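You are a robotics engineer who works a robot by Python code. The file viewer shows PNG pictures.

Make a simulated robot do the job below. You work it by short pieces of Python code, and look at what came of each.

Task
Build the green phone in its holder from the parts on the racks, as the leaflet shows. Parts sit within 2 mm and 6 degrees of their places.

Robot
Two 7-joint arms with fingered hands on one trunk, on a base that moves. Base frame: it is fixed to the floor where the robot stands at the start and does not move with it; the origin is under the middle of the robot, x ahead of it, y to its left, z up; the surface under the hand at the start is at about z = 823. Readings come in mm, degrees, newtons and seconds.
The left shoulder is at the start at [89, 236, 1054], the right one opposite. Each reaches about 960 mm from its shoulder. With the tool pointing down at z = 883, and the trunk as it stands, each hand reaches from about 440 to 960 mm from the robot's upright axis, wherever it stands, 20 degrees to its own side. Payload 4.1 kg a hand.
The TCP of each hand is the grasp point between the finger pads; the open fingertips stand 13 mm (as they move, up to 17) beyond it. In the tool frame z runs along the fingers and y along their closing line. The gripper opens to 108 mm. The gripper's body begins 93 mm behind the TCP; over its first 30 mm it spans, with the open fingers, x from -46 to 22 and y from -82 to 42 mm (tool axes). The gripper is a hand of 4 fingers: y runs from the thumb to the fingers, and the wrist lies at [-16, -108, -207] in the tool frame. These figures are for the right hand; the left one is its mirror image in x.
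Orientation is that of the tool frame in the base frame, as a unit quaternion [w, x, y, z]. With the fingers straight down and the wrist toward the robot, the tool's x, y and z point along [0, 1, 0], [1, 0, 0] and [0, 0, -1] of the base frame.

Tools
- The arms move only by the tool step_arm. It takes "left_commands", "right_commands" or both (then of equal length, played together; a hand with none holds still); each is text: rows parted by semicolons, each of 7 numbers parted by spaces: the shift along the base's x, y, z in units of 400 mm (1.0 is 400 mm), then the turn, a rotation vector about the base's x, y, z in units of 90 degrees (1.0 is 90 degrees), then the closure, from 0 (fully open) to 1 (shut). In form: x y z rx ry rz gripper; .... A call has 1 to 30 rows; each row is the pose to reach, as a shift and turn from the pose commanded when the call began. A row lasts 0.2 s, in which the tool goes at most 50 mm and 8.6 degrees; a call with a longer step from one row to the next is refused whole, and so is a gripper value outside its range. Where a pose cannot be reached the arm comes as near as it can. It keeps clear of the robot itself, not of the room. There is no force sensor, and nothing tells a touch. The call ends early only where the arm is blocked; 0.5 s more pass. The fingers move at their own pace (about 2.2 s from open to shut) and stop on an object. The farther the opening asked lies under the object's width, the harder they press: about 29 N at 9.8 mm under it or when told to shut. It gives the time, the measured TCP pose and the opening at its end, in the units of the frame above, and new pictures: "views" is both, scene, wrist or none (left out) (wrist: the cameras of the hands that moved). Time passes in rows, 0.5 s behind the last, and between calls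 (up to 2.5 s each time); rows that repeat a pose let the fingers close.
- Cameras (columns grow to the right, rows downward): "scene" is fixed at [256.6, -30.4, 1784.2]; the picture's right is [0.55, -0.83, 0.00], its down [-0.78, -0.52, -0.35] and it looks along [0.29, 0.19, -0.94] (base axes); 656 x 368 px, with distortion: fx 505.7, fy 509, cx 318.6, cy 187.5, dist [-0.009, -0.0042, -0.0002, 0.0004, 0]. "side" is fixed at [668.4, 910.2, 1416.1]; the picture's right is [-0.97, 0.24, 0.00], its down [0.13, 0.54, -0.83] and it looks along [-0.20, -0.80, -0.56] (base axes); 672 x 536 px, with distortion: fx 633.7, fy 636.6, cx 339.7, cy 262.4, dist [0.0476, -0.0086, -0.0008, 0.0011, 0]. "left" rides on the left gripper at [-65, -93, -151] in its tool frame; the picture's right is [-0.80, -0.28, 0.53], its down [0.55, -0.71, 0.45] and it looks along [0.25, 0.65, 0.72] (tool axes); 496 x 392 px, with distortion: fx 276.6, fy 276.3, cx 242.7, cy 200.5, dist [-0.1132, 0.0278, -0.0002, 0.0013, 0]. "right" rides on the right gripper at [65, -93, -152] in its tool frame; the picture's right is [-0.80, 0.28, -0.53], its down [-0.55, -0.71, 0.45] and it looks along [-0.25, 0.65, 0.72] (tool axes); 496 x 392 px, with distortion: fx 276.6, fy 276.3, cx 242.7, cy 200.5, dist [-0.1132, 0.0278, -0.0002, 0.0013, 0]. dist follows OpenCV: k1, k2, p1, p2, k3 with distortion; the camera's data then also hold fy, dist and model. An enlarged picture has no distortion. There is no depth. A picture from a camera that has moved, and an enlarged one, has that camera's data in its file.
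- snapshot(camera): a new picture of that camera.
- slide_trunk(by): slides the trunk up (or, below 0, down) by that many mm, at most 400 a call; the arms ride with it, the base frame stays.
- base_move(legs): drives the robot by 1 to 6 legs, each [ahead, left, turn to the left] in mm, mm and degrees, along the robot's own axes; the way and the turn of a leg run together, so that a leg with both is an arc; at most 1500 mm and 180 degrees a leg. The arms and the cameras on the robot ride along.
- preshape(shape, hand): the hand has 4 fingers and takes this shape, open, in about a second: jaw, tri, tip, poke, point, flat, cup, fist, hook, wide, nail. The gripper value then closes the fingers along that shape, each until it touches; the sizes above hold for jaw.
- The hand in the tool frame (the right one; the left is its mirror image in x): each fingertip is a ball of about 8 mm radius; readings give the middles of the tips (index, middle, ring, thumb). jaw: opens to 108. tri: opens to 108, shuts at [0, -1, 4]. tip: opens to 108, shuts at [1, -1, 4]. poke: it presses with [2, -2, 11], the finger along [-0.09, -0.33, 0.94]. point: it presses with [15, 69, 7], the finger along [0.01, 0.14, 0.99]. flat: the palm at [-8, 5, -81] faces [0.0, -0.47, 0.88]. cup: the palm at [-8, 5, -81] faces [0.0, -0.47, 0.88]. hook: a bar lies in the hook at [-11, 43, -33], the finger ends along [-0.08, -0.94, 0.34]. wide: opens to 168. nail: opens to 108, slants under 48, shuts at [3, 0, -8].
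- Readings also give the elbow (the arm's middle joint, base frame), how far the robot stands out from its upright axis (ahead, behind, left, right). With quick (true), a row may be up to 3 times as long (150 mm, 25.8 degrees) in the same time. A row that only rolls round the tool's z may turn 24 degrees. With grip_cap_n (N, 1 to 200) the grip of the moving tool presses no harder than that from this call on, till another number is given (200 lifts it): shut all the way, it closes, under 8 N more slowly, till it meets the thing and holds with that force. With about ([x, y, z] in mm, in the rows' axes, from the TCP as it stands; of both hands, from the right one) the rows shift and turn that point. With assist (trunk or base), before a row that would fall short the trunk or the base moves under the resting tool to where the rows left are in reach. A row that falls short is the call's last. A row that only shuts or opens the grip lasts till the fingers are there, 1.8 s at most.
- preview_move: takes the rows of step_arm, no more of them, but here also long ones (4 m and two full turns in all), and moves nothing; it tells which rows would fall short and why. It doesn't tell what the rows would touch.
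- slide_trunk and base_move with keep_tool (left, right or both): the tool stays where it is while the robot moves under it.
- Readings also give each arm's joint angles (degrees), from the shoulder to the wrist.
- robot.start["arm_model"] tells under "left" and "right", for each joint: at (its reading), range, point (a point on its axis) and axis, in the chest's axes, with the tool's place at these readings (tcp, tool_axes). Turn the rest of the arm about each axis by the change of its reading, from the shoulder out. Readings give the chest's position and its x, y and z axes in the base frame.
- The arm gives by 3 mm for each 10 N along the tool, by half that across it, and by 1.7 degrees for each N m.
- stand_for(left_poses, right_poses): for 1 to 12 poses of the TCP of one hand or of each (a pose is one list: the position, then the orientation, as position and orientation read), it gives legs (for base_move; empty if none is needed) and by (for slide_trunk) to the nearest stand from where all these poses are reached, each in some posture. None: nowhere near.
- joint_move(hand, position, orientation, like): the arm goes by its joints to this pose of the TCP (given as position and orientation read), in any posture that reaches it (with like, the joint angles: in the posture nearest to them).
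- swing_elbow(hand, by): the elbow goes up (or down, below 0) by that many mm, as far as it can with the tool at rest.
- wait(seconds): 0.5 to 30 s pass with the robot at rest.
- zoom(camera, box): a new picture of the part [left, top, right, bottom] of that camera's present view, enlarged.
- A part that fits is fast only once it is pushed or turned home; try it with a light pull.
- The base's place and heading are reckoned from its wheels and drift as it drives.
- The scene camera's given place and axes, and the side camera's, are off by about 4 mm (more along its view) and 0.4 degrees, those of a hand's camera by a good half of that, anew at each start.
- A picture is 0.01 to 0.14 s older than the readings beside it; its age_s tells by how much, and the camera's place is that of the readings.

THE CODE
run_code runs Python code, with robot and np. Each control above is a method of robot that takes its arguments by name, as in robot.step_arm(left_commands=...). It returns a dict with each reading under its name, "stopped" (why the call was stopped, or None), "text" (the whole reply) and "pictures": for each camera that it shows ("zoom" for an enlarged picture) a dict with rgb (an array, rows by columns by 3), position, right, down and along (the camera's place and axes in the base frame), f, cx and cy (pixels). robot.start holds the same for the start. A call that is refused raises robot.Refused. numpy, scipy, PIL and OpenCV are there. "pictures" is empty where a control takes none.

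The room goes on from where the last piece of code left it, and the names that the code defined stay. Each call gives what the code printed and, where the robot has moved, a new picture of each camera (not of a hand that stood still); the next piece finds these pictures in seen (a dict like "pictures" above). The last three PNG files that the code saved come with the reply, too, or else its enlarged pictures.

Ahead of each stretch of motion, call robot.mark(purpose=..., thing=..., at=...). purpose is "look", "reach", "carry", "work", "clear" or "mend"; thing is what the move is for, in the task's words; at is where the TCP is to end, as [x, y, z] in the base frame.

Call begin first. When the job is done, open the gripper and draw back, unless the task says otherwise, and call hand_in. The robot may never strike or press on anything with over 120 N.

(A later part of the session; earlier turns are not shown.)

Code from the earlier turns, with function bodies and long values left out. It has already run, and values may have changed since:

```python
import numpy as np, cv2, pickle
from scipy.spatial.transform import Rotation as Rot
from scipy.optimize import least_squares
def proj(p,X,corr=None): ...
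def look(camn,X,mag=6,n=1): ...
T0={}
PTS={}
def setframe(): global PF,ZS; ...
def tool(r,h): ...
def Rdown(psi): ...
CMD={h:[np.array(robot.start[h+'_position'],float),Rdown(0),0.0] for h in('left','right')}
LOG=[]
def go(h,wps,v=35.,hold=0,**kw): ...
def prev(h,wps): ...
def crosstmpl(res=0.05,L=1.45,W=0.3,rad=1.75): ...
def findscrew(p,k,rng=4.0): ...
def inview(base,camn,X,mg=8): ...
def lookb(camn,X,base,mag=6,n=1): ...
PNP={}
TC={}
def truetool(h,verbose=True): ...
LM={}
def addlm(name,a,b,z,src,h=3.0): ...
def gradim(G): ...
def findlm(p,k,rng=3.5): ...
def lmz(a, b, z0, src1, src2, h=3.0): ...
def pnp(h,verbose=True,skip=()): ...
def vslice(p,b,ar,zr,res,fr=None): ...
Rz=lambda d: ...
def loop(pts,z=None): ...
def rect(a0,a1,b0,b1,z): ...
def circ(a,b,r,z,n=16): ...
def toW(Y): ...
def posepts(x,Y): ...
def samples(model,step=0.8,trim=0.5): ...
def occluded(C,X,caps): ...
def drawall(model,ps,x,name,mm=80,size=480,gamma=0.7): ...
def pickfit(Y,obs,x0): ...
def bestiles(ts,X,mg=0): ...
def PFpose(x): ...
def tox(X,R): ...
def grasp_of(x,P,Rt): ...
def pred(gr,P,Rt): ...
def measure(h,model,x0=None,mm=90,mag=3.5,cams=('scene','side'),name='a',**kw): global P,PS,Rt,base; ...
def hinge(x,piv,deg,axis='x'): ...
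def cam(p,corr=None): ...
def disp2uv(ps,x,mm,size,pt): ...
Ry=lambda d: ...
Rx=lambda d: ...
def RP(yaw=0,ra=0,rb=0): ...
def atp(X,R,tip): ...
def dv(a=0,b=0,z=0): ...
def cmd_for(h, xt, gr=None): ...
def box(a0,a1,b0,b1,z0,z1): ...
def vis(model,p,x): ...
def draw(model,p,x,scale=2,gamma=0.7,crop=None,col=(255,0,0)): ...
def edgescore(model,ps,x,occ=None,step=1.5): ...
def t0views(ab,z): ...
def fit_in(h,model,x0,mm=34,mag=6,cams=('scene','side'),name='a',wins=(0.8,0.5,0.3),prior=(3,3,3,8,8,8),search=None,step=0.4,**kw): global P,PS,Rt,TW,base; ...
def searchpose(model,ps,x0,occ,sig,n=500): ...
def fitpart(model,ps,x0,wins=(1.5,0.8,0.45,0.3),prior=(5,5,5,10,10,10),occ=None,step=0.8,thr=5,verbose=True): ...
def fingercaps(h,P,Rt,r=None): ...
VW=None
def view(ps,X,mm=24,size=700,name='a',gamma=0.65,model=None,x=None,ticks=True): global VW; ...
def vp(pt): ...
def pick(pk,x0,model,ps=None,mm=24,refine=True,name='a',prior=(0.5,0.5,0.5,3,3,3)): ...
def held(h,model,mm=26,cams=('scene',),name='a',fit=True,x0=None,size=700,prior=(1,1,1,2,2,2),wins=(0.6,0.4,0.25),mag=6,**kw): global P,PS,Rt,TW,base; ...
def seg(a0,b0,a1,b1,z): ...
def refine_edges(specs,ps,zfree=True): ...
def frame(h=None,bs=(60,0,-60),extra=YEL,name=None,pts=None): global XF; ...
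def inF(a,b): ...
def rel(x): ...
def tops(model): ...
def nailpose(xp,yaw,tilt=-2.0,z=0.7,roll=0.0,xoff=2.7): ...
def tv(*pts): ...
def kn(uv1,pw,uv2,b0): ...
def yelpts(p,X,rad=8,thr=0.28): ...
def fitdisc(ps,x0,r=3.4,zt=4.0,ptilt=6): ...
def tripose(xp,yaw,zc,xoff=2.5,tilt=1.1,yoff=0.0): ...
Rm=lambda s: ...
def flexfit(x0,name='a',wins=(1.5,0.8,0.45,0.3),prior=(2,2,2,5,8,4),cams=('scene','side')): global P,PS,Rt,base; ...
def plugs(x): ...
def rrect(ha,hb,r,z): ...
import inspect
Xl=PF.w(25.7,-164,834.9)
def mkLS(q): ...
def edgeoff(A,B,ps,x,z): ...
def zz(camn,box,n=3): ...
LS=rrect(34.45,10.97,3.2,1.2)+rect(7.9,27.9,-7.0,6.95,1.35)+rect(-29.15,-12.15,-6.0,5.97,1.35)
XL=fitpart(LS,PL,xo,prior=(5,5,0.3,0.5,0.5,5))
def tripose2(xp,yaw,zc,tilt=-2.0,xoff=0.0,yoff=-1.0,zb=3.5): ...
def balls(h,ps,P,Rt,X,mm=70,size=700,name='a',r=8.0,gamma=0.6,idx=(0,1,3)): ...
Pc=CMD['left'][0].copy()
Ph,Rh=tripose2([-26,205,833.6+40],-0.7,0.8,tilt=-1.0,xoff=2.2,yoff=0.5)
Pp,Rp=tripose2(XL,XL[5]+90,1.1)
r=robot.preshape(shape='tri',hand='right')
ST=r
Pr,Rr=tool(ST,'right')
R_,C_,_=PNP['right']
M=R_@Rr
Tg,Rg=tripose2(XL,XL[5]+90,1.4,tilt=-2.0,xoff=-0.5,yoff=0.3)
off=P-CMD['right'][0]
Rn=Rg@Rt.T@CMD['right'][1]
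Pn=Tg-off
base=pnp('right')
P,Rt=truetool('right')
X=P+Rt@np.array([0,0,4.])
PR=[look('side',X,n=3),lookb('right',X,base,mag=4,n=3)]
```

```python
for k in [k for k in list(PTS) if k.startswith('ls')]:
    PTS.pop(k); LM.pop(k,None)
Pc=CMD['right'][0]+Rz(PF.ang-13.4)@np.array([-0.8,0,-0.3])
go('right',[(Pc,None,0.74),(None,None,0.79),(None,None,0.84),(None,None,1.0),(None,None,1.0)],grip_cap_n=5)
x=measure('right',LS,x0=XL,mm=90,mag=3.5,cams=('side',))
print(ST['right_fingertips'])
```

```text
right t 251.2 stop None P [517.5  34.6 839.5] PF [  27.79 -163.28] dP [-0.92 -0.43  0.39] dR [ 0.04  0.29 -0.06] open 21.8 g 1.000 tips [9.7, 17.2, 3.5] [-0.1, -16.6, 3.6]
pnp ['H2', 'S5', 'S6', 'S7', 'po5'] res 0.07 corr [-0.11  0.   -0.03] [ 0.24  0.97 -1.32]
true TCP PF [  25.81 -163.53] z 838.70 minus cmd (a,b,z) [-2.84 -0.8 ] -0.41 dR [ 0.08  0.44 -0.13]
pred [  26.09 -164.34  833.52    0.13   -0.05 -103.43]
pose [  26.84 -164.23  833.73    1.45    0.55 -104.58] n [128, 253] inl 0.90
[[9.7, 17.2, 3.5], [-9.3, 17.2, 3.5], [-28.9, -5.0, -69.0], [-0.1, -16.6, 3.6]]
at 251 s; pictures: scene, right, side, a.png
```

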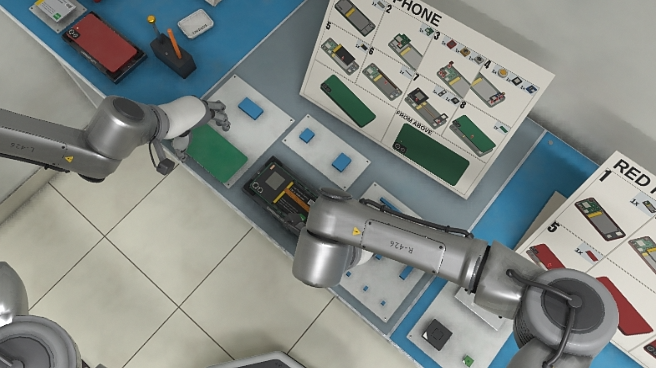

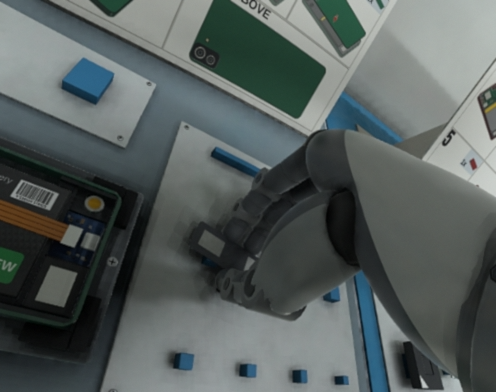

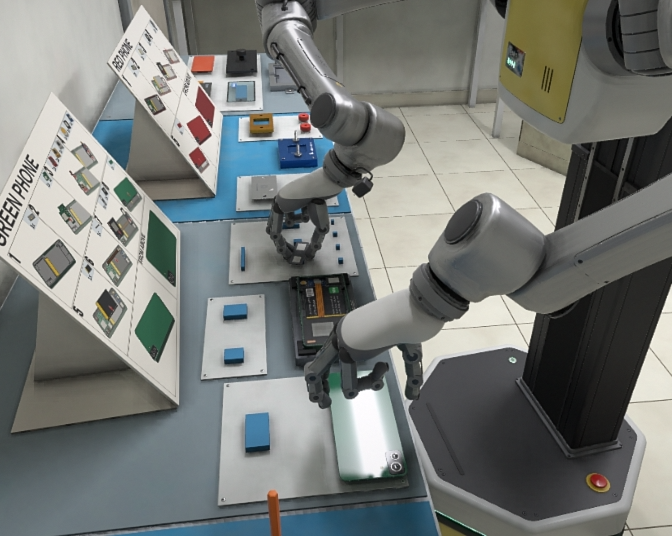

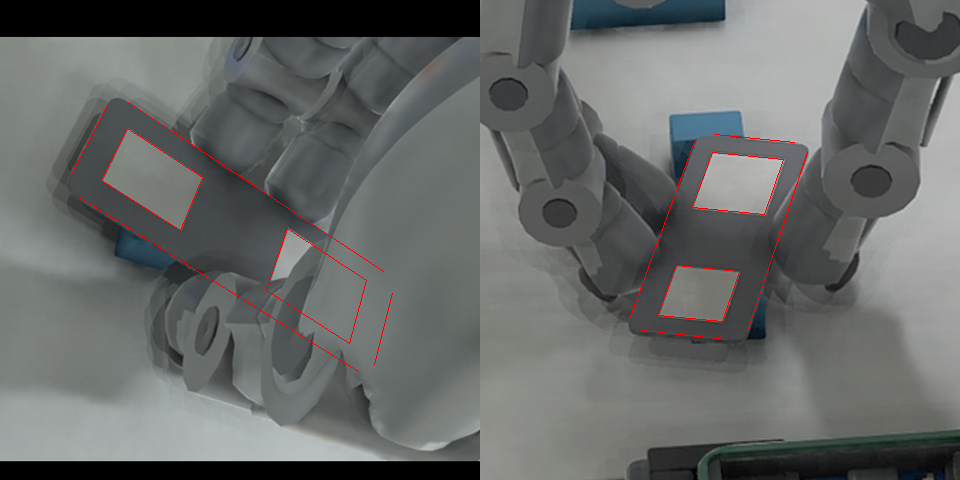

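```python
GR=grasp_of(x,P,Rt); print(GR[0])
Pc=CMD['right'][0].copy()
robot.mark(purpose='carry',thing='lower shield',at=[float(v) for v in PF.w(*inF(0,-67.7),858)])
go('right',[(Pc+dv(0,0,6),None,1.0,3),(Pc+dv(0,0,22),None,1.0,8)])
x=measure('right',LS,mm=90,mag=3.5,cams=('side',))
G2=grasp_of(x,P,Rt); print(G2[0],np.degrees(Rot.from_matrix(G2[1]@GR[1].T).as_rotvec())); GR=G2
```

```text
[-0.42  1.02  5.  ]
right t 252.5 stop None P [516.3  33.7 861.4] PF [  26.71 -164.33] dP [-2.12 -1.33  0.29] dR [ 0.11  0.19 -0.06] open 7.8 g 1.000 tips [8.9, 13.1, 3.7] [0.0, -13.5, 3.9]
pnp ['H2', 'S5', 'S6', 'S7', 'po5'] res 0.08 corr [-0.15 -0.12 -0.03] [ 0.7   0.72 -0.69]
true TCP PF [  24.78 -164.26] z 860.53 minus cmd (a,b,z) [-3.87 -1.52] -0.58 dR [ 0.09  0.41 -0.14]
pred [  25.81 -164.95  855.57    1.47    0.57 -104.59]
pose [  25.8  -164.67  855.67   -9.95    1.47 -104.  ] n [26, 64] inl 0.66
[-0.16  0.94  4.89] [11.4   1.03 -0.77]
at 253 s; pictures: scene, right, side, a.png
```

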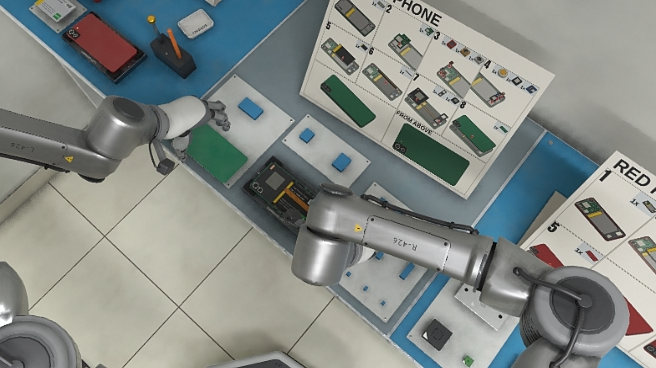

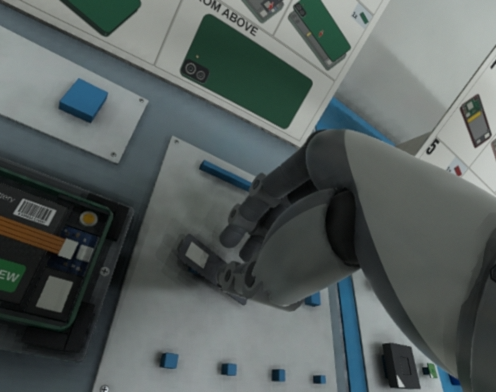

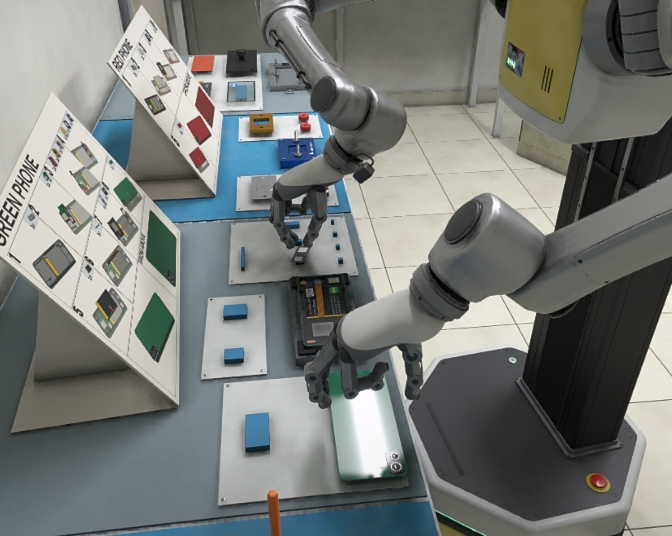

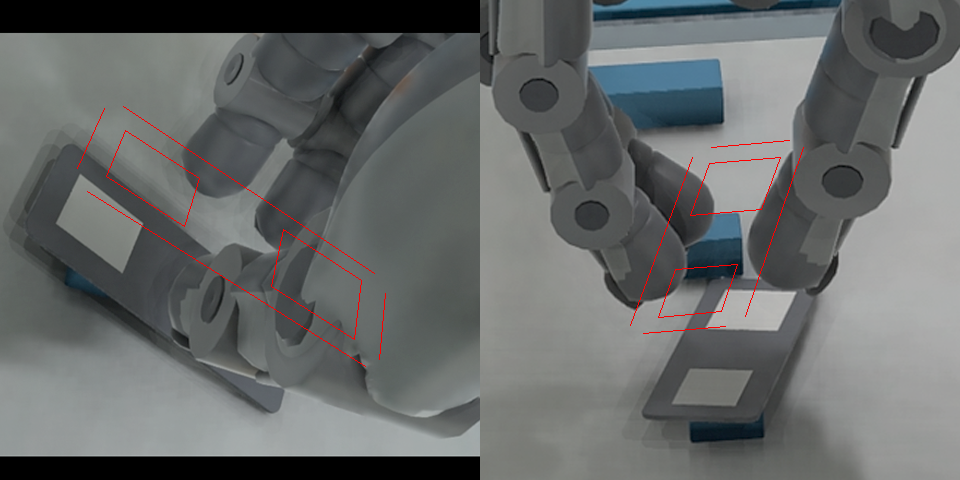

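```python
X=PF.w(20,-172,834)
PS=[lookb('right',X,base,mag=3.5,n=3),look('side',X,n=3)]
view(PS,X,mm=95,size=750,name='b',gamma=0.6)
best=None
for a0,b0,y0 in[(20,-170,-110),(18,-172,-112),(22,-172,-108),(20,-174,-110),(18,-168,-110)]:
    xx=fitpart(LS,PS,[a0,b0,833.6,0,0,y0],wins=(4,2.5,1.5,0.8,0.45,0.3),occ=fingercaps('right',P,Rt))
```

```text
pose [  20.25 -168.69  835.35   -1.75    2.32 -108.55] n [124, 173] inl 0.64
pose [  20.09 -168.77  835.17   -0.58    2.44 -108.97] n [117, 166] inl 0.66
pose [  20.25 -168.66  835.41   -1.9     2.41 -108.5 ] n [122, 171] inl 0.68
pose [  19.87 -174.09  831.98   -0.85    2.35 -108.82] n [95, 172] inl 0.73
pose [  20.04 -168.68  835.26   -0.69    2.37 -109.11] n [119, 172] inl 0.63
at 253 s; pictures: b.png
```

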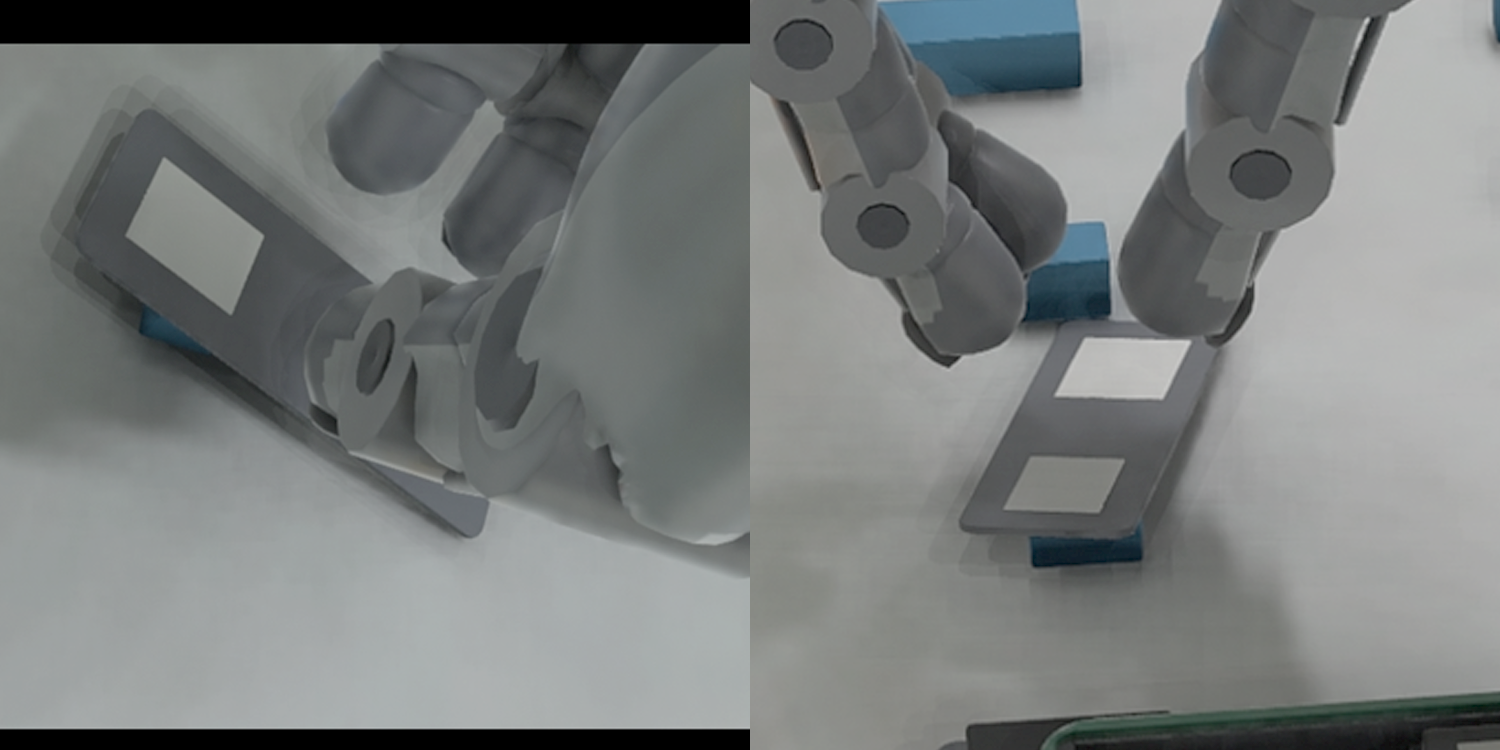

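```python
def vpx(j,u,v):
    p,k,o,sz=VW[j]; return (np.array([u-j*sz,v])+o)/k
def ptfit(obs,x0):
    def f(x): return np.concatenate([proj(VW[j][0],posepts(x,np.array([q],float))).ravel()-vpx(j,*uv) for j,q,uv in obs])
    s=least_squares(f,np.array(x0,float)); print('ptfit',s.x,'res',np.abs(s.fun).max()); return s.x
obs=[(1,(-29.15,5.97,1.35),(1004,510)),(1,(-29.15,-6,1.35),(1104,512)),(1,(-12.15,5.97,1.35),(1027,456)),(1,(-12.15,-6,1.35),(1125,458)),
 (1,(7.9,6.95,1.35),(1055,396)),(1,(7.9,-7,1.35),(1163,399)),(1,(27.9,6.95,1.35),(1084,337)),(1,(27.9,-7,1.35),(1190,340)),
 (0,(-29.15,5.97,1.35),(163,157)),(0,(-29.15,-6,1.35),(125,233)),(0,(-12.15,5.97,1.35),(265,234)),(0,(-12.15,-6,1.35),(232,313))]
x=ptfit(obs,[20,-170,832,0,0,-110])
x=fitpart(LS,PS,x,wins=(0.8,0.45,0.3),occ=fingercaps('right',P,Rt)); drawall(LS,PS,x,'a',90)
for q in [(34.45,10.97,0),(34.45,-10.97,0),(-34.45,10.97,0),(-34.45,-10.97,0),(0,10.97,0),(0,-10.97,0)]:
    Q=posepts(x,np.array([q],float))[0]; print(q,PF.l(Q),Q[2])
```

```text
ptfit [  24.3  -163.29  831.67   -3.11   10.82 -104.51] res 2.315715116436081
pose [  24.22 -163.3   831.62   -3.05   10.77 -104.59] n [169, 289] inl 0.91
(34.45, 10.97, 0) [  26.33 -198.71] 824.6115009693652
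(34.45, -10.97, 0) [   5.07 -193.4 ] 825.757965749087
(-34.45, 10.97, 0) [  43.38 -133.21] 837.4899525359587
(-34.45, -10.97, 0) [  22.12 -127.9 ] 838.6364173156804
(0, 10.97, 0) [  34.85 -165.96] 831.050726752662
(0, -10.97, 0) [  13.6  -160.65] 832.1971915323837
at 253 s; pictures: a.png
```

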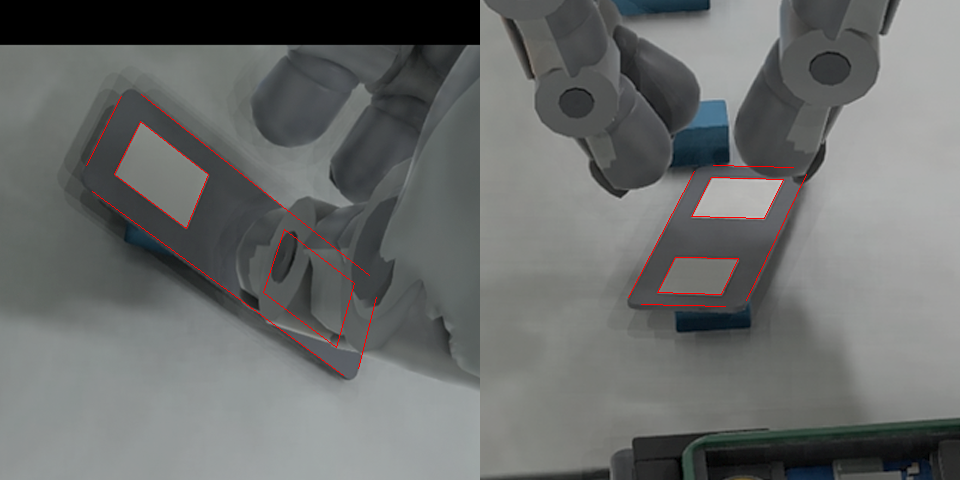

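```python
XL=x.copy()
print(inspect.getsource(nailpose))
last=None
for L in LOG:
    if L.get('left_shape')=='nail':
        t=L['left_fingertips']; s=(L['left_opening'],)
        print(L['clock'],'open',L['left_opening'],t[0],t[3],'mid',t[1],'z',L['left_position'][2])
print(type(T0),T0.keys(), type(t0views), len(t0views))
Xl=PF.w(25.7,-170,834.9)
view([T0['scene'],T0['side']],Xl,mm=120,size=600,name='b',gamma=0.7)
```

```text
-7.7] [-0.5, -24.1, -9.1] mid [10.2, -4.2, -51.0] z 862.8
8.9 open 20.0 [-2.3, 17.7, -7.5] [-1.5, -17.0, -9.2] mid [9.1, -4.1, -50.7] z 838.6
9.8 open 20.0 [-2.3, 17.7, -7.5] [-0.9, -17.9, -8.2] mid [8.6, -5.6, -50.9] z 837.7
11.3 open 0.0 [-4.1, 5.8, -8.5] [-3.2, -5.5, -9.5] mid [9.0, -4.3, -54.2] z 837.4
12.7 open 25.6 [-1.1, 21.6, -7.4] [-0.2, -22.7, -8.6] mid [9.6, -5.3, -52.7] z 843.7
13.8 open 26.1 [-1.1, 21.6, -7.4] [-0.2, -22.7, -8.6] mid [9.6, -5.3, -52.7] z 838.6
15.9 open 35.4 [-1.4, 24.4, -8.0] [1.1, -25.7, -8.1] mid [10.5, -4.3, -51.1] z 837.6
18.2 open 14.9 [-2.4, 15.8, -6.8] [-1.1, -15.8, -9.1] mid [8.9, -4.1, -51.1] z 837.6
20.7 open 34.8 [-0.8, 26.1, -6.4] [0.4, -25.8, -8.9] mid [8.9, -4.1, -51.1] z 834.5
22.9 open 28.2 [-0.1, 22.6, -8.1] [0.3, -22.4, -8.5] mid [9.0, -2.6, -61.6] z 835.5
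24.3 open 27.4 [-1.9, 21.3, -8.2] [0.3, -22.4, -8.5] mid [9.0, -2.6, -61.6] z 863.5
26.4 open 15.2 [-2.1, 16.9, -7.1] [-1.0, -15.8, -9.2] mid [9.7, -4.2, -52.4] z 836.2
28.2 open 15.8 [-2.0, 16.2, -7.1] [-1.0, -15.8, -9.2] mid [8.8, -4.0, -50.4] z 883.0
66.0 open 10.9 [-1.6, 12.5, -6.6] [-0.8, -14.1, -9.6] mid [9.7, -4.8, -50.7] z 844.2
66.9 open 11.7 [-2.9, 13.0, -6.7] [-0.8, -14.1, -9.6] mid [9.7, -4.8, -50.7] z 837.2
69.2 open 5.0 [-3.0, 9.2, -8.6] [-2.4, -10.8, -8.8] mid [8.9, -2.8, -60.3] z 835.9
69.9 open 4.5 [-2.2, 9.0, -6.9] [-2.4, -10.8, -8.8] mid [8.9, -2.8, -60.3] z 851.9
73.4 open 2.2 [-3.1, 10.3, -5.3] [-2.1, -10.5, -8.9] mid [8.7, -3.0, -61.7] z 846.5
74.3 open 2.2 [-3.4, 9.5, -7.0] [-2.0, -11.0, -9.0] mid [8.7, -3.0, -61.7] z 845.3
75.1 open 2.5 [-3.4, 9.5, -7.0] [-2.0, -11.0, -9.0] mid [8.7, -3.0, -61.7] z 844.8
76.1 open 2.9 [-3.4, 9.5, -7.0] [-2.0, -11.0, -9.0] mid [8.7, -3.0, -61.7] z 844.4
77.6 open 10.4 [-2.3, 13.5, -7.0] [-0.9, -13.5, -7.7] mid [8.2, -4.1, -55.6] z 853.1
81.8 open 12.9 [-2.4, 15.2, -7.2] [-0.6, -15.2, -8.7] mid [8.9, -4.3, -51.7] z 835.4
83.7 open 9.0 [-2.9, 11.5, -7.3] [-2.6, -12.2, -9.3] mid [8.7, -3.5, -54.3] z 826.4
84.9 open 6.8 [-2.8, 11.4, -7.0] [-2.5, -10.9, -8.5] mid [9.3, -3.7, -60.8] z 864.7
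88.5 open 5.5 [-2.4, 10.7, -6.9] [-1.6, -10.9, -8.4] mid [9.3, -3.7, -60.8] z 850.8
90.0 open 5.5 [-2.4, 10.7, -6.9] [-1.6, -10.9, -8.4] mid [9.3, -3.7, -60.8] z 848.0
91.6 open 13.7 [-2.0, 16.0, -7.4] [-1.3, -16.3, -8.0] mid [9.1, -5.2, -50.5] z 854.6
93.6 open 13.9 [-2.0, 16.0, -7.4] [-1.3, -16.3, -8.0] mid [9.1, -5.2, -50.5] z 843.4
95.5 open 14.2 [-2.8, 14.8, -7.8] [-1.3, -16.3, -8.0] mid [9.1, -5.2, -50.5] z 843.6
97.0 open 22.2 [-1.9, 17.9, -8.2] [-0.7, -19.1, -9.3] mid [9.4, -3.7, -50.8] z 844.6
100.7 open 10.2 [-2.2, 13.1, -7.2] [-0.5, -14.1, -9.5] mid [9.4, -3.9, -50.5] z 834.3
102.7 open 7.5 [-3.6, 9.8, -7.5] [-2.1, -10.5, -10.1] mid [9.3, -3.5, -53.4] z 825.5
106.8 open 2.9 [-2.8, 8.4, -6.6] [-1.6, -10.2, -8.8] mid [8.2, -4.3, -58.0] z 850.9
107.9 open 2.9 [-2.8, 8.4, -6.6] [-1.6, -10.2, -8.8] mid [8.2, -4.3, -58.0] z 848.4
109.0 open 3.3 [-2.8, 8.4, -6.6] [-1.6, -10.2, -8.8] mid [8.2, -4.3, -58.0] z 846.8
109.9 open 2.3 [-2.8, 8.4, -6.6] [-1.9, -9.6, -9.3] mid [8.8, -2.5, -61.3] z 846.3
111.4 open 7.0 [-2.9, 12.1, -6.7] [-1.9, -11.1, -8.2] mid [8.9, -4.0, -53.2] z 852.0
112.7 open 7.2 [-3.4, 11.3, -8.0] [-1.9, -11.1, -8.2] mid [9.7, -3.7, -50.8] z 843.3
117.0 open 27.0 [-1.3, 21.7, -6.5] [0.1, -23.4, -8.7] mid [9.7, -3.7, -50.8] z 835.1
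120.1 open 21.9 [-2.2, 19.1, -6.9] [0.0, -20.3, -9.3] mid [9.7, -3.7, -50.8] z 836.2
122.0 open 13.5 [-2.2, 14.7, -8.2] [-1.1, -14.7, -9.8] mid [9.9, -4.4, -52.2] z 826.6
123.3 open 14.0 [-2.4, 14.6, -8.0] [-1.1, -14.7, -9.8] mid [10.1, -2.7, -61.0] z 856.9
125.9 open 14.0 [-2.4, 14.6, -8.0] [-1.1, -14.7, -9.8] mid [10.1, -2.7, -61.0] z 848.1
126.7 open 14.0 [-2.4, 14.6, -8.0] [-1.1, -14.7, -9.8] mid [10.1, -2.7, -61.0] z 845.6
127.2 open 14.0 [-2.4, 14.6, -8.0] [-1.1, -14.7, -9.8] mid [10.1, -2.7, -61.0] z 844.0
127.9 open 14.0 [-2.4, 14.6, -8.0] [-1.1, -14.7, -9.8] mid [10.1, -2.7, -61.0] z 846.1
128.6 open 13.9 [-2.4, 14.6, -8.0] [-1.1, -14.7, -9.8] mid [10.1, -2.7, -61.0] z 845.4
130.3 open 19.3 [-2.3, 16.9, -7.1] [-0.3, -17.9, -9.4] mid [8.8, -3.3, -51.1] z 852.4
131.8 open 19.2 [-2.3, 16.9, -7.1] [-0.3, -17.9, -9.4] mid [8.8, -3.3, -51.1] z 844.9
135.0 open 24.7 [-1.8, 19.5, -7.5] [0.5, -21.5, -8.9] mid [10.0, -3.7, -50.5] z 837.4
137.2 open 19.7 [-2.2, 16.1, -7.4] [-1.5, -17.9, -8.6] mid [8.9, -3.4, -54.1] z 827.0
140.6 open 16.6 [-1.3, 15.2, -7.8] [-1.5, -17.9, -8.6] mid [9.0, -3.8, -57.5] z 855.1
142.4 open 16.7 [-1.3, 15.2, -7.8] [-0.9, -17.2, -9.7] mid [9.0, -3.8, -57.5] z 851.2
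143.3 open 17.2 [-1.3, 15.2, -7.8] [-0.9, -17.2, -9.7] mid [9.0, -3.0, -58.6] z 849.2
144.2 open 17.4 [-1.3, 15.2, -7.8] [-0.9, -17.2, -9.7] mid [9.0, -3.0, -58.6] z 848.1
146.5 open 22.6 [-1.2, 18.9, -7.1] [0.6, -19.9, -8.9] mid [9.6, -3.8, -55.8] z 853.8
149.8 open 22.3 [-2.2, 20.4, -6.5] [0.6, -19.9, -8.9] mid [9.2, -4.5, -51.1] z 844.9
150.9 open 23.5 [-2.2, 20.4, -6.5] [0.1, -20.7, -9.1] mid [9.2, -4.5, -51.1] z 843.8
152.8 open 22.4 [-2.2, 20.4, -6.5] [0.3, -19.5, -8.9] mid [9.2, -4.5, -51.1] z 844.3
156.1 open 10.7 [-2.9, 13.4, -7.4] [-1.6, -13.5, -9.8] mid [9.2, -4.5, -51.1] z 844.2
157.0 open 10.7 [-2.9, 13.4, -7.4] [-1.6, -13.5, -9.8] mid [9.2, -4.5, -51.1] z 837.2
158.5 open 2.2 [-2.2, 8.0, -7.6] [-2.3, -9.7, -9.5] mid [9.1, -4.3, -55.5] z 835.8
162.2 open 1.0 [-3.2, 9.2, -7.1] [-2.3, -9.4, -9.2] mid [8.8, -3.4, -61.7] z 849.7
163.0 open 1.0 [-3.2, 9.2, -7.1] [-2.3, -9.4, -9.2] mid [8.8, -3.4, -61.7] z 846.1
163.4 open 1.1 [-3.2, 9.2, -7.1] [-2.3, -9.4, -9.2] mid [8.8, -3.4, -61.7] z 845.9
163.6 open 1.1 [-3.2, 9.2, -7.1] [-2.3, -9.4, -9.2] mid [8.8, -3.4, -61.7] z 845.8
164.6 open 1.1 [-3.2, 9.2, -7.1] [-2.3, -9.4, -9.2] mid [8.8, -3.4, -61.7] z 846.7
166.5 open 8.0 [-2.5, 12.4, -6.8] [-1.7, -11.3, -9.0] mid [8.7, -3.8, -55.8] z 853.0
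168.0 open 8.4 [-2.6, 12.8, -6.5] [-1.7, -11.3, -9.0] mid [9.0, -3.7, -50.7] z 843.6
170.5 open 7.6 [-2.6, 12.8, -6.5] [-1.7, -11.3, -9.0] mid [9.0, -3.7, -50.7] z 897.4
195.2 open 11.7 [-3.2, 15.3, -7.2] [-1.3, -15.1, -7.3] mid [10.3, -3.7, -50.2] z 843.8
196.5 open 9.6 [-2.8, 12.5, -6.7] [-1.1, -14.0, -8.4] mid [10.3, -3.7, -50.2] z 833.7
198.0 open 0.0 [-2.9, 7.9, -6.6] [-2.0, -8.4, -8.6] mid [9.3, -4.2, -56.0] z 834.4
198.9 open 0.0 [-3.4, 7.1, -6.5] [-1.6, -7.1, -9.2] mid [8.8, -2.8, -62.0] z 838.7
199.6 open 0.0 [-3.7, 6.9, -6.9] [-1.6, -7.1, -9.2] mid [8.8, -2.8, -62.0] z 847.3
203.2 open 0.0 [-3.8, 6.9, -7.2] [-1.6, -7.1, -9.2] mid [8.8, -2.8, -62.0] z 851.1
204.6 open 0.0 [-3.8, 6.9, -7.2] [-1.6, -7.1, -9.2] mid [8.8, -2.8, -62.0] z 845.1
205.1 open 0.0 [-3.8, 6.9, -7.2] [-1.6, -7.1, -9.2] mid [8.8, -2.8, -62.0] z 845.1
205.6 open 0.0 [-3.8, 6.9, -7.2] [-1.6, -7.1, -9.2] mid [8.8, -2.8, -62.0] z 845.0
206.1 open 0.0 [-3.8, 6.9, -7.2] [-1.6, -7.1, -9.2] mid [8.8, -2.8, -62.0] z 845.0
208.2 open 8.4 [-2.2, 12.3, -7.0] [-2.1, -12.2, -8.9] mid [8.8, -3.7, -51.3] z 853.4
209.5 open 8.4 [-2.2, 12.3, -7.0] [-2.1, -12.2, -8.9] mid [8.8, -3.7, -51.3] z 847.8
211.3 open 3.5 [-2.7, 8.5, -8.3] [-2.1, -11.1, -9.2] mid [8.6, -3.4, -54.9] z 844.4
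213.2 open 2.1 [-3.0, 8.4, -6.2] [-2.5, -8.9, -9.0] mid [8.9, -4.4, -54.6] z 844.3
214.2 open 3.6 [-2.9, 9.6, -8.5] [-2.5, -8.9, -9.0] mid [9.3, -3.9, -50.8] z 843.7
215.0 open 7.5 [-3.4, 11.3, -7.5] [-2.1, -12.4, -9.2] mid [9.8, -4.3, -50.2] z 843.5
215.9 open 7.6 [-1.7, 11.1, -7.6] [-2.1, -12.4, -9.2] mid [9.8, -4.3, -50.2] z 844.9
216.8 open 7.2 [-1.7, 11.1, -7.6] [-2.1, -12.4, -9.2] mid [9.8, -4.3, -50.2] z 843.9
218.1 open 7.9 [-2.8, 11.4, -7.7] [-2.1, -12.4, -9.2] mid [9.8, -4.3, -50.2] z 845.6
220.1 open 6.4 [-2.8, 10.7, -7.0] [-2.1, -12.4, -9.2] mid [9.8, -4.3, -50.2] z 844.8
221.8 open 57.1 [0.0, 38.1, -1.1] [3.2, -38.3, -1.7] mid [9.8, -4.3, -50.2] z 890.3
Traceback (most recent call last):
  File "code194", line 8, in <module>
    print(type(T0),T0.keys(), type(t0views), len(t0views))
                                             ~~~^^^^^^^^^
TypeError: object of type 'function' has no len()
at 253 s; pictures: none, as the robot has not moved
```

```python
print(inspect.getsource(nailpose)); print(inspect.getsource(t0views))
Xl=PF.w(25.7,-170,834.9)
try:
    ps=t0views(Xl)
except Exception as e:
    print(e); ps=[T0['scene'],T0['side']]
view(ps,Xl,mm=120,size=600,name='b',gamma=0.7)
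for L in LOG:
    if L.get('left_shape')=='tri' and 25<L['clock']<240:
        t=L['left_fingertips']; print(L['clock'],'open',L['left_opening'],t[0],t[1],t[3],'z',L['left_position'][2])
```

```text
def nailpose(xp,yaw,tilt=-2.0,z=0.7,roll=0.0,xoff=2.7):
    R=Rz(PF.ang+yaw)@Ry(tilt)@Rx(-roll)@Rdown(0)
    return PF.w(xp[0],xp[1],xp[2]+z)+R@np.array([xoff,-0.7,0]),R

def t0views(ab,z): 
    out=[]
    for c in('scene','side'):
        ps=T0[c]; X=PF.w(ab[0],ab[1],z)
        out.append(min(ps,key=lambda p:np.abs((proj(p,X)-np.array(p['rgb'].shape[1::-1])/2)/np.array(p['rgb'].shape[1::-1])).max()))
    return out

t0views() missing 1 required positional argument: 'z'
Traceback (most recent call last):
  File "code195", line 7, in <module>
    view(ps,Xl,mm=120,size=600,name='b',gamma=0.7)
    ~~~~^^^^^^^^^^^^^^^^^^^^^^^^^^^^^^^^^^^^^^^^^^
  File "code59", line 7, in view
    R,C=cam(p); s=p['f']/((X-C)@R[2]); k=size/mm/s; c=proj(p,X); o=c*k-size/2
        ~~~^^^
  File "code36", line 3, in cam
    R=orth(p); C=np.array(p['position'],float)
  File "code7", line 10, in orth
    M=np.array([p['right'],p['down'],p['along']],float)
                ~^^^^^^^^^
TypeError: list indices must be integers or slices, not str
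at 253 s; pictures: none, as the robot has not moved
```

```python
ps=t0views((25.7,-170),834.9)
view(ps,Xl,mm=120,size=600,name='b',gamma=0.7)
for L in LOG:
    if L.get('left_shape')=='tri' and 25<L['clock']<240:
        t=L['left_fingertips']; print(L['clock'],'open',L['left_opening'],t[0],t[1],t[3],'z',L['left_position'][2])
```

```text
30.9 open 64.2 [-8.8, 39.6, 5.5] [9.8, 38.6, 3.6] [3.7, -39.9, 2.9] z 861.7
32.4 open 58.9 [-8.0, 37.1, 5.4] [9.7, 36.8, 3.5] [3.3, -37.7, 3.1] z 841.3
34.6 open 44.6 [-11.3, 30.7, 4.2] [9.8, 30.8, 4.8] [1.5, -29.1, 3.5] z 841.6
35.9 open 37.4 [-9.9, 26.3, 3.6] [9.6, 27.9, 4.7] [1.1, -23.3, 3.5] z 848.1
39.9 open 103.2 [-9.3, 61.4, 4.6] [10.0, 62.0, 4.3] [7.2, -61.4, 2.1] z 863.2
41.2 open 103.2 [-9.3, 61.4, 4.6] [10.0, 62.0, 4.3] [7.2, -61.4, 2.1] z 851.7
43.3 open 106.4 [-9.3, 61.4, 4.6] [10.0, 62.0, 4.3] [7.2, -61.4, 2.1] z 851.2
46.2 open 57.8 [-9.3, 36.1, 3.7] [9.3, 36.8, 3.8] [3.8, -36.3, 2.7] z 842.0
48.0 open 42.7 [-9.3, 28.2, 3.9] [8.6, 30.7, 4.3] [1.5, -28.4, 3.6] z 841.6
49.1 open 42.5 [-9.3, 28.2, 3.9] [8.6, 30.7, 4.3] [1.5, -28.4, 3.6] z 852.1
51.9 open 42.1 [-8.7, 29.3, 5.1] [8.6, 30.7, 4.3] [2.1, -29.6, 2.7] z 860.3
52.7 open 42.1 [-8.7, 29.3, 5.1] [8.6, 30.7, 4.3] [2.1, -29.6, 2.7] z 856.8
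53.0 open 42.1 [-8.7, 29.3, 5.1] [8.6, 30.7, 4.3] [2.1, -29.6, 2.7] z 856.8
53.7 open 42.1 [-8.7, 29.3, 5.1] [8.6, 30.7, 4.3] [2.1, -29.6, 2.7] z 856.3
55.1 open 55.7 [-9.2, 36.2, 4.2] [7.8, 35.7, 4.5] [3.0, -35.0, 2.8] z 856.3
59.1 open 14.2 [-9.4, 14.5, 3.4] [8.5, 15.5, 4.6] [0.1, -14.0, 2.5] z 855.9
61.0 open 5.8 [-9.3, 9.6, 4.4] [9.2, 10.4, 3.6] [-1.2, -9.1, 2.5] z 854.9
62.4 open 31.1 [-9.0, 23.6, 3.6] [9.6, 23.0, 3.2] [1.1, -24.9, 2.9] z 895.8
173.3 open 102.3 [-9.9, 59.1, 4.0] [10.5, 59.4, 4.0] [7.2, -59.3, 3.2] z 864.5
174.6 open 95.5 [-9.2, 53.6, 5.3] [10.3, 53.3, 4.5] [5.8, -54.0, 2.7] z 842.2
176.3 open 83.3 [-8.7, 48.7, 5.3] [9.6, 47.8, 3.8] [4.7, -47.3, 2.8] z 841.7
177.4 open 82.2 [-8.7, 48.7, 5.3] [9.6, 47.8, 3.8] [4.7, -47.3, 2.8] z 853.0
181.2 open 82.5 [-8.7, 48.7, 5.3] [9.6, 47.8, 3.8] [4.7, -47.3, 2.8] z 860.7
182.5 open 81.2 [-10.3, 48.5, 4.3] [8.8, 47.9, 4.3] [5.9, -48.4, 3.0] z 856.0
183.1 open 81.1 [-10.3, 48.5, 4.3] [8.8, 47.9, 4.3] [5.9, -48.4, 3.0] z 856.8
185.1 open 91.9 [-10.0, 52.9, 4.4] [8.8, 53.2, 3.5] [6.7, -53.4, 3.2] z 865.4
187.9 open 48.5 [-8.8, 32.5, 4.6] [9.7, 32.1, 4.1] [3.1, -31.4, 3.4] z 858.5
190.9 open 105.3 [-8.2, 61.0, 4.2] [9.1, 60.9, 4.0] [6.7, -62.1, 2.2] z 889.0
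224.6 open 86.6 [-9.2, 52.0, 4.3] [9.1, 49.7, 3.5] [6.3, -48.9, 2.7] z 854.4
225.8 open 79.0 [-9.6, 45.6, 4.9] [9.3, 45.8, 4.1] [4.4, -47.5, 2.8] z 837.1
226.6 open 75.1 [-7.9, 44.4, 5.5] [10.3, 44.3, 5.0] [4.7, -44.8, 3.2] z 839.4
228.1 open 66.5 [-10.3, 39.6, 4.8] [8.5, 40.1, 3.8] [3.4, -41.8, 3.0] z 839.4
229.0 open 66.9 [-10.3, 39.6, 4.8] [8.5, 40.1, 3.8] [3.4, -41.8, 3.0] z 848.7
231.7 open 67.3 [-10.3, 39.6, 4.8] [8.5, 40.1, 3.8] [3.4, -41.8, 3.0] z 859.2
232.6 open 66.9 [-9.8, 40.5, 4.0] [8.5, 40.1, 3.8] [3.4, -41.8, 3.0] z 857.6
233.2 open 67.0 [-9.8, 40.5, 4.0] [8.5, 40.1, 3.8] [3.4, -41.8, 3.0] z 856.4
233.7 open 66.9 [-9.8, 40.5, 4.0] [8.5, 40.1, 3.8] [3.4, -41.8, 3.0] z 855.5
234.2 open 66.9 [-9.8, 40.5, 4.0] [8.5, 40.1, 3.8] [3.4, -41.8, 3.0] z 855.6
234.8 open 66.9 [-9.8, 40.5, 4.0] [8.7, 39.7, 4.9] [3.4, -41.8, 3.0] z 855.2
235.1 open 66.9 [-9.8, 40.5, 4.0] [8.7, 39.7, 4.9] [3.4, -41.8, 3.0] z 855.2
237.1 open 78.3 [-10.2, 46.2, 3.9] [8.7, 45.4, 4.7] [5.0, -46.8, 2.4] z 863.6
at 253 s; pictures: b.png
```

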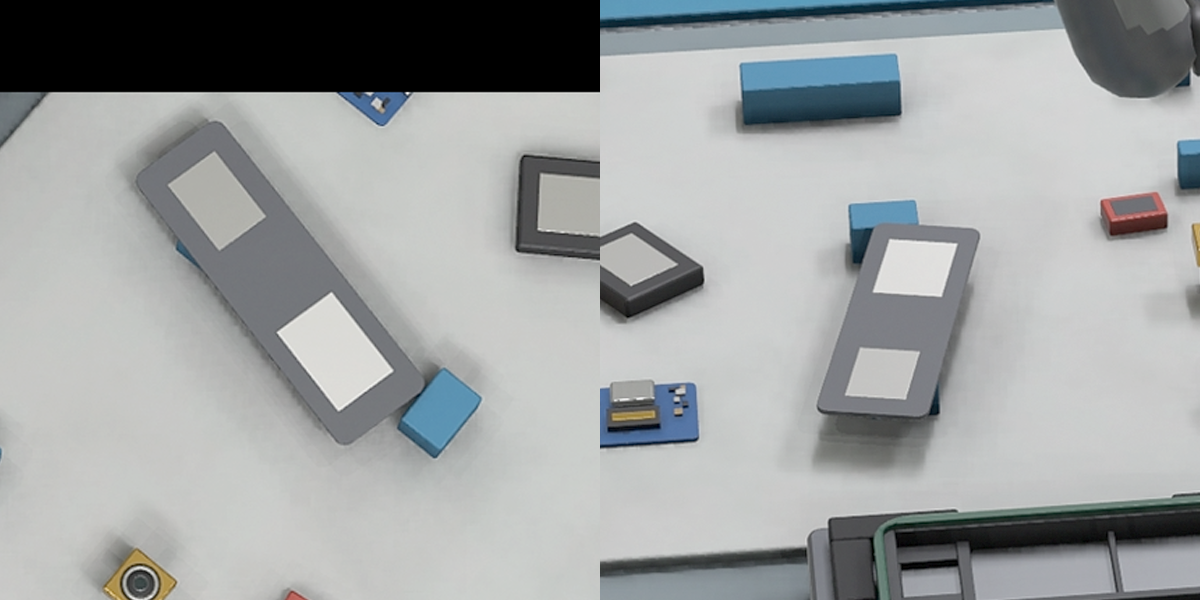

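```python
def nailpart(x,zoff=-1.8,a0=0.0,xoff=-1.5,yoff=-0.3):
    X,Rp=PFpose(np.array(x,float)); R=Rp@Rz(90)@Ry(-2.0)@Rdown(0)
    return X+Rp@np.array([a0,0,zoff])+R@np.array([xoff,yoff,0]),R
Tg,Rg=nailpart(XL); print(PF.l(Tg),Tg[2],Rg)
off=P-CMD['right'][0]; Rn=Rg@Rt.T@CMD['right'][1]; Pn=Tg-off
nrm=-Rg[:,2]
prev('right',[(Pn+nrm*14,Rn,0.69),(Pn,Rn,0.69)])
robot.mark(purpose='mend',thing='lower shield',at=[float(v) for v in Tg])
r=robot.preshape(shape='nail',hand='right'); ST=r; CMD['right'][2]=0.0
Pc=CMD['right'][0].copy()
go('right',[(Pc+(Pn+nrm*14-Pc)*0.35,Rot.from_rotvec(Rot.from_matrix(Rn@CMD['right'][1].T).as_rotvec()*0.5).as_matrix()@CMD['right'][1],0.69,1.5),(Pn+nrm*14,Rn,0.69,3),(Pn+nrm*9,Rn,0.69,3)],hold=1,grip_cap_n=200)
base=pnp('right');P,Rt=truetool('right'); print('err in tool',Rg.T@(P-Tg))
X=P+Rt@np.array([0,0,0.])
PR=[look('side',X,n=3),lookb('right',X,base,mag=4,n=3)]
balls('right',PR,P,Rt,X,mm=85,idx=(0,3))
```

```text
[  23.55 -164.31] 829.5832089345249 [[ 0.37  0.93  0.05]
 [ 0.91 -0.37  0.18]
 [ 0.19 -0.02 -0.98]]
every row is in reach
right fingertips at the last pose, as now bent (base frame): [[529.0, 39.0, 828.0], [521.0, 24.0, 825.0], [495.0, 2.0, 883.0], [506.0, 40.0, 828.0]]
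right t 256.2 stop None P [515.2  32.7 839.2] PF [  25.74 -165.46] dP [-1.53 -0.82  0.2 ] dR [ 0.01  0.32 -0.  ] open 33.8 g 0.690 tips [1.2, 25.0, -7.9] [-0.9, -24.1, -9.1]
pnp ['H2', 'S5', 'S6', 'S7', 'po5'] res 0.04 corr [-0.14 -0.03 -0.07] [ 0.88  1.18 -1.03]
true TCP PF [  24.2  -164.85] z 838.11 minus cmd (a,b,z) [-2.96 -0.4 ] -0.89 dR [0.01 0.4  0.04]
err in tool [ 1.23  0.6  -8.46]
at 256 s; pictures: scene, right, side, a.png
```

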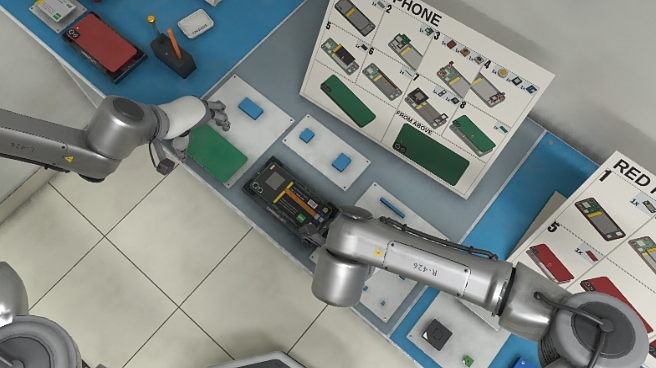

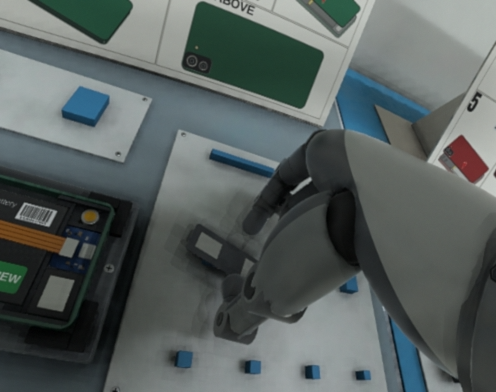

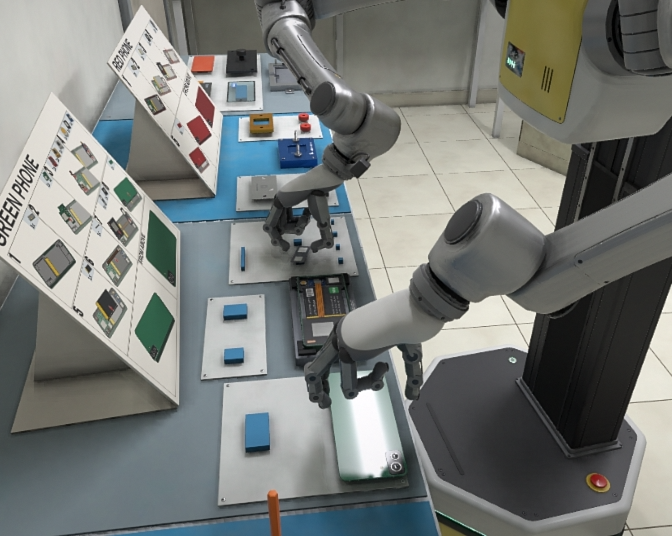

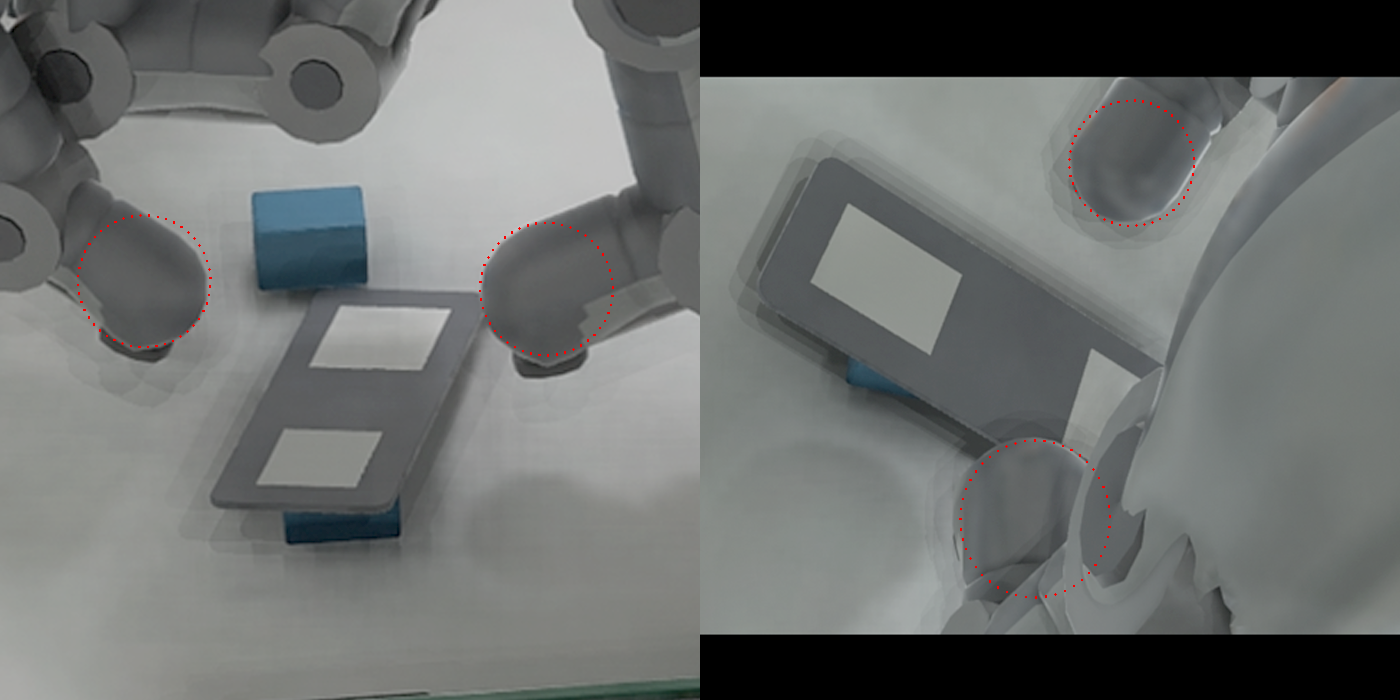

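```python
Tg,Rg=nailpart(XL,zoff=-1.0,xoff=-1.2,yoff=-0.3)
off=P-CMD['right'][0]; Rn=Rg@Rt.T@CMD['right'][1]; Pn=Tg-off
go('right',[(Pn+nrm*3,Rn,0.69,4),(Pn,Rn,0.69,2)],hold=1)
base=pnp('right');P,Rt=truetool('right'); print('err in tool',Rg.T@(P-Tg))
x=measure('right',LS,x0=XL,mm=90,mag=3.5,cams=('side',),name='b')
X=P+Rt@np.array([0,0,-2.])
PR=[look('side',X,n=3),lookb('right',X,base,mag=5,n=3)]
balls('right',PR,P,Rt,X,mm=65,idx=(0,3))
```

```text
right t 257.4 stop None P [514.7  33.8 831. ] PF [  25.11 -164.43] dP [-1.56 -0.46 -0.31] dR [-0.08  0.28  0.09] open 33.8 g 0.690 tips [1.2, 25.0, -7.9] [-0.9, -24.1, -9.1]
pnp ['H2', 'S5', 'S6', 'S7', 'po5'] res 0.06 corr [-0.01 -0.06 -0.03] [ 0.58  1.1  -1.85]
true TCP PF [  22.92 -164.88] z 830.24 minus cmd (a,b,z) [-3.68 -1.1 ] -1.07 dR [-0.06  0.36  0.13]
err in tool [-0.88 -0.51  0.03]
pnp ['H2', 'S5', 'S6', 'S7', 'po5'] res 0.06 corr [-0.01 -0.06 -0.03] [ 0.58  1.1  -1.85]
true TCP PF [  22.92 -164.88] z 830.24 minus cmd (a,b,z) [-3.68 -1.1 ] -1.07 dR [-0.06  0.36  0.13]
pred [  24.22 -163.3   831.62   -3.05   10.77 -104.59]
pose [  24.22 -163.35  831.55   -3.05   10.8  -104.68] n [192, 298] inl 0.97
at 257 s; pictures: scene, right, side, b.png, a.png
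```

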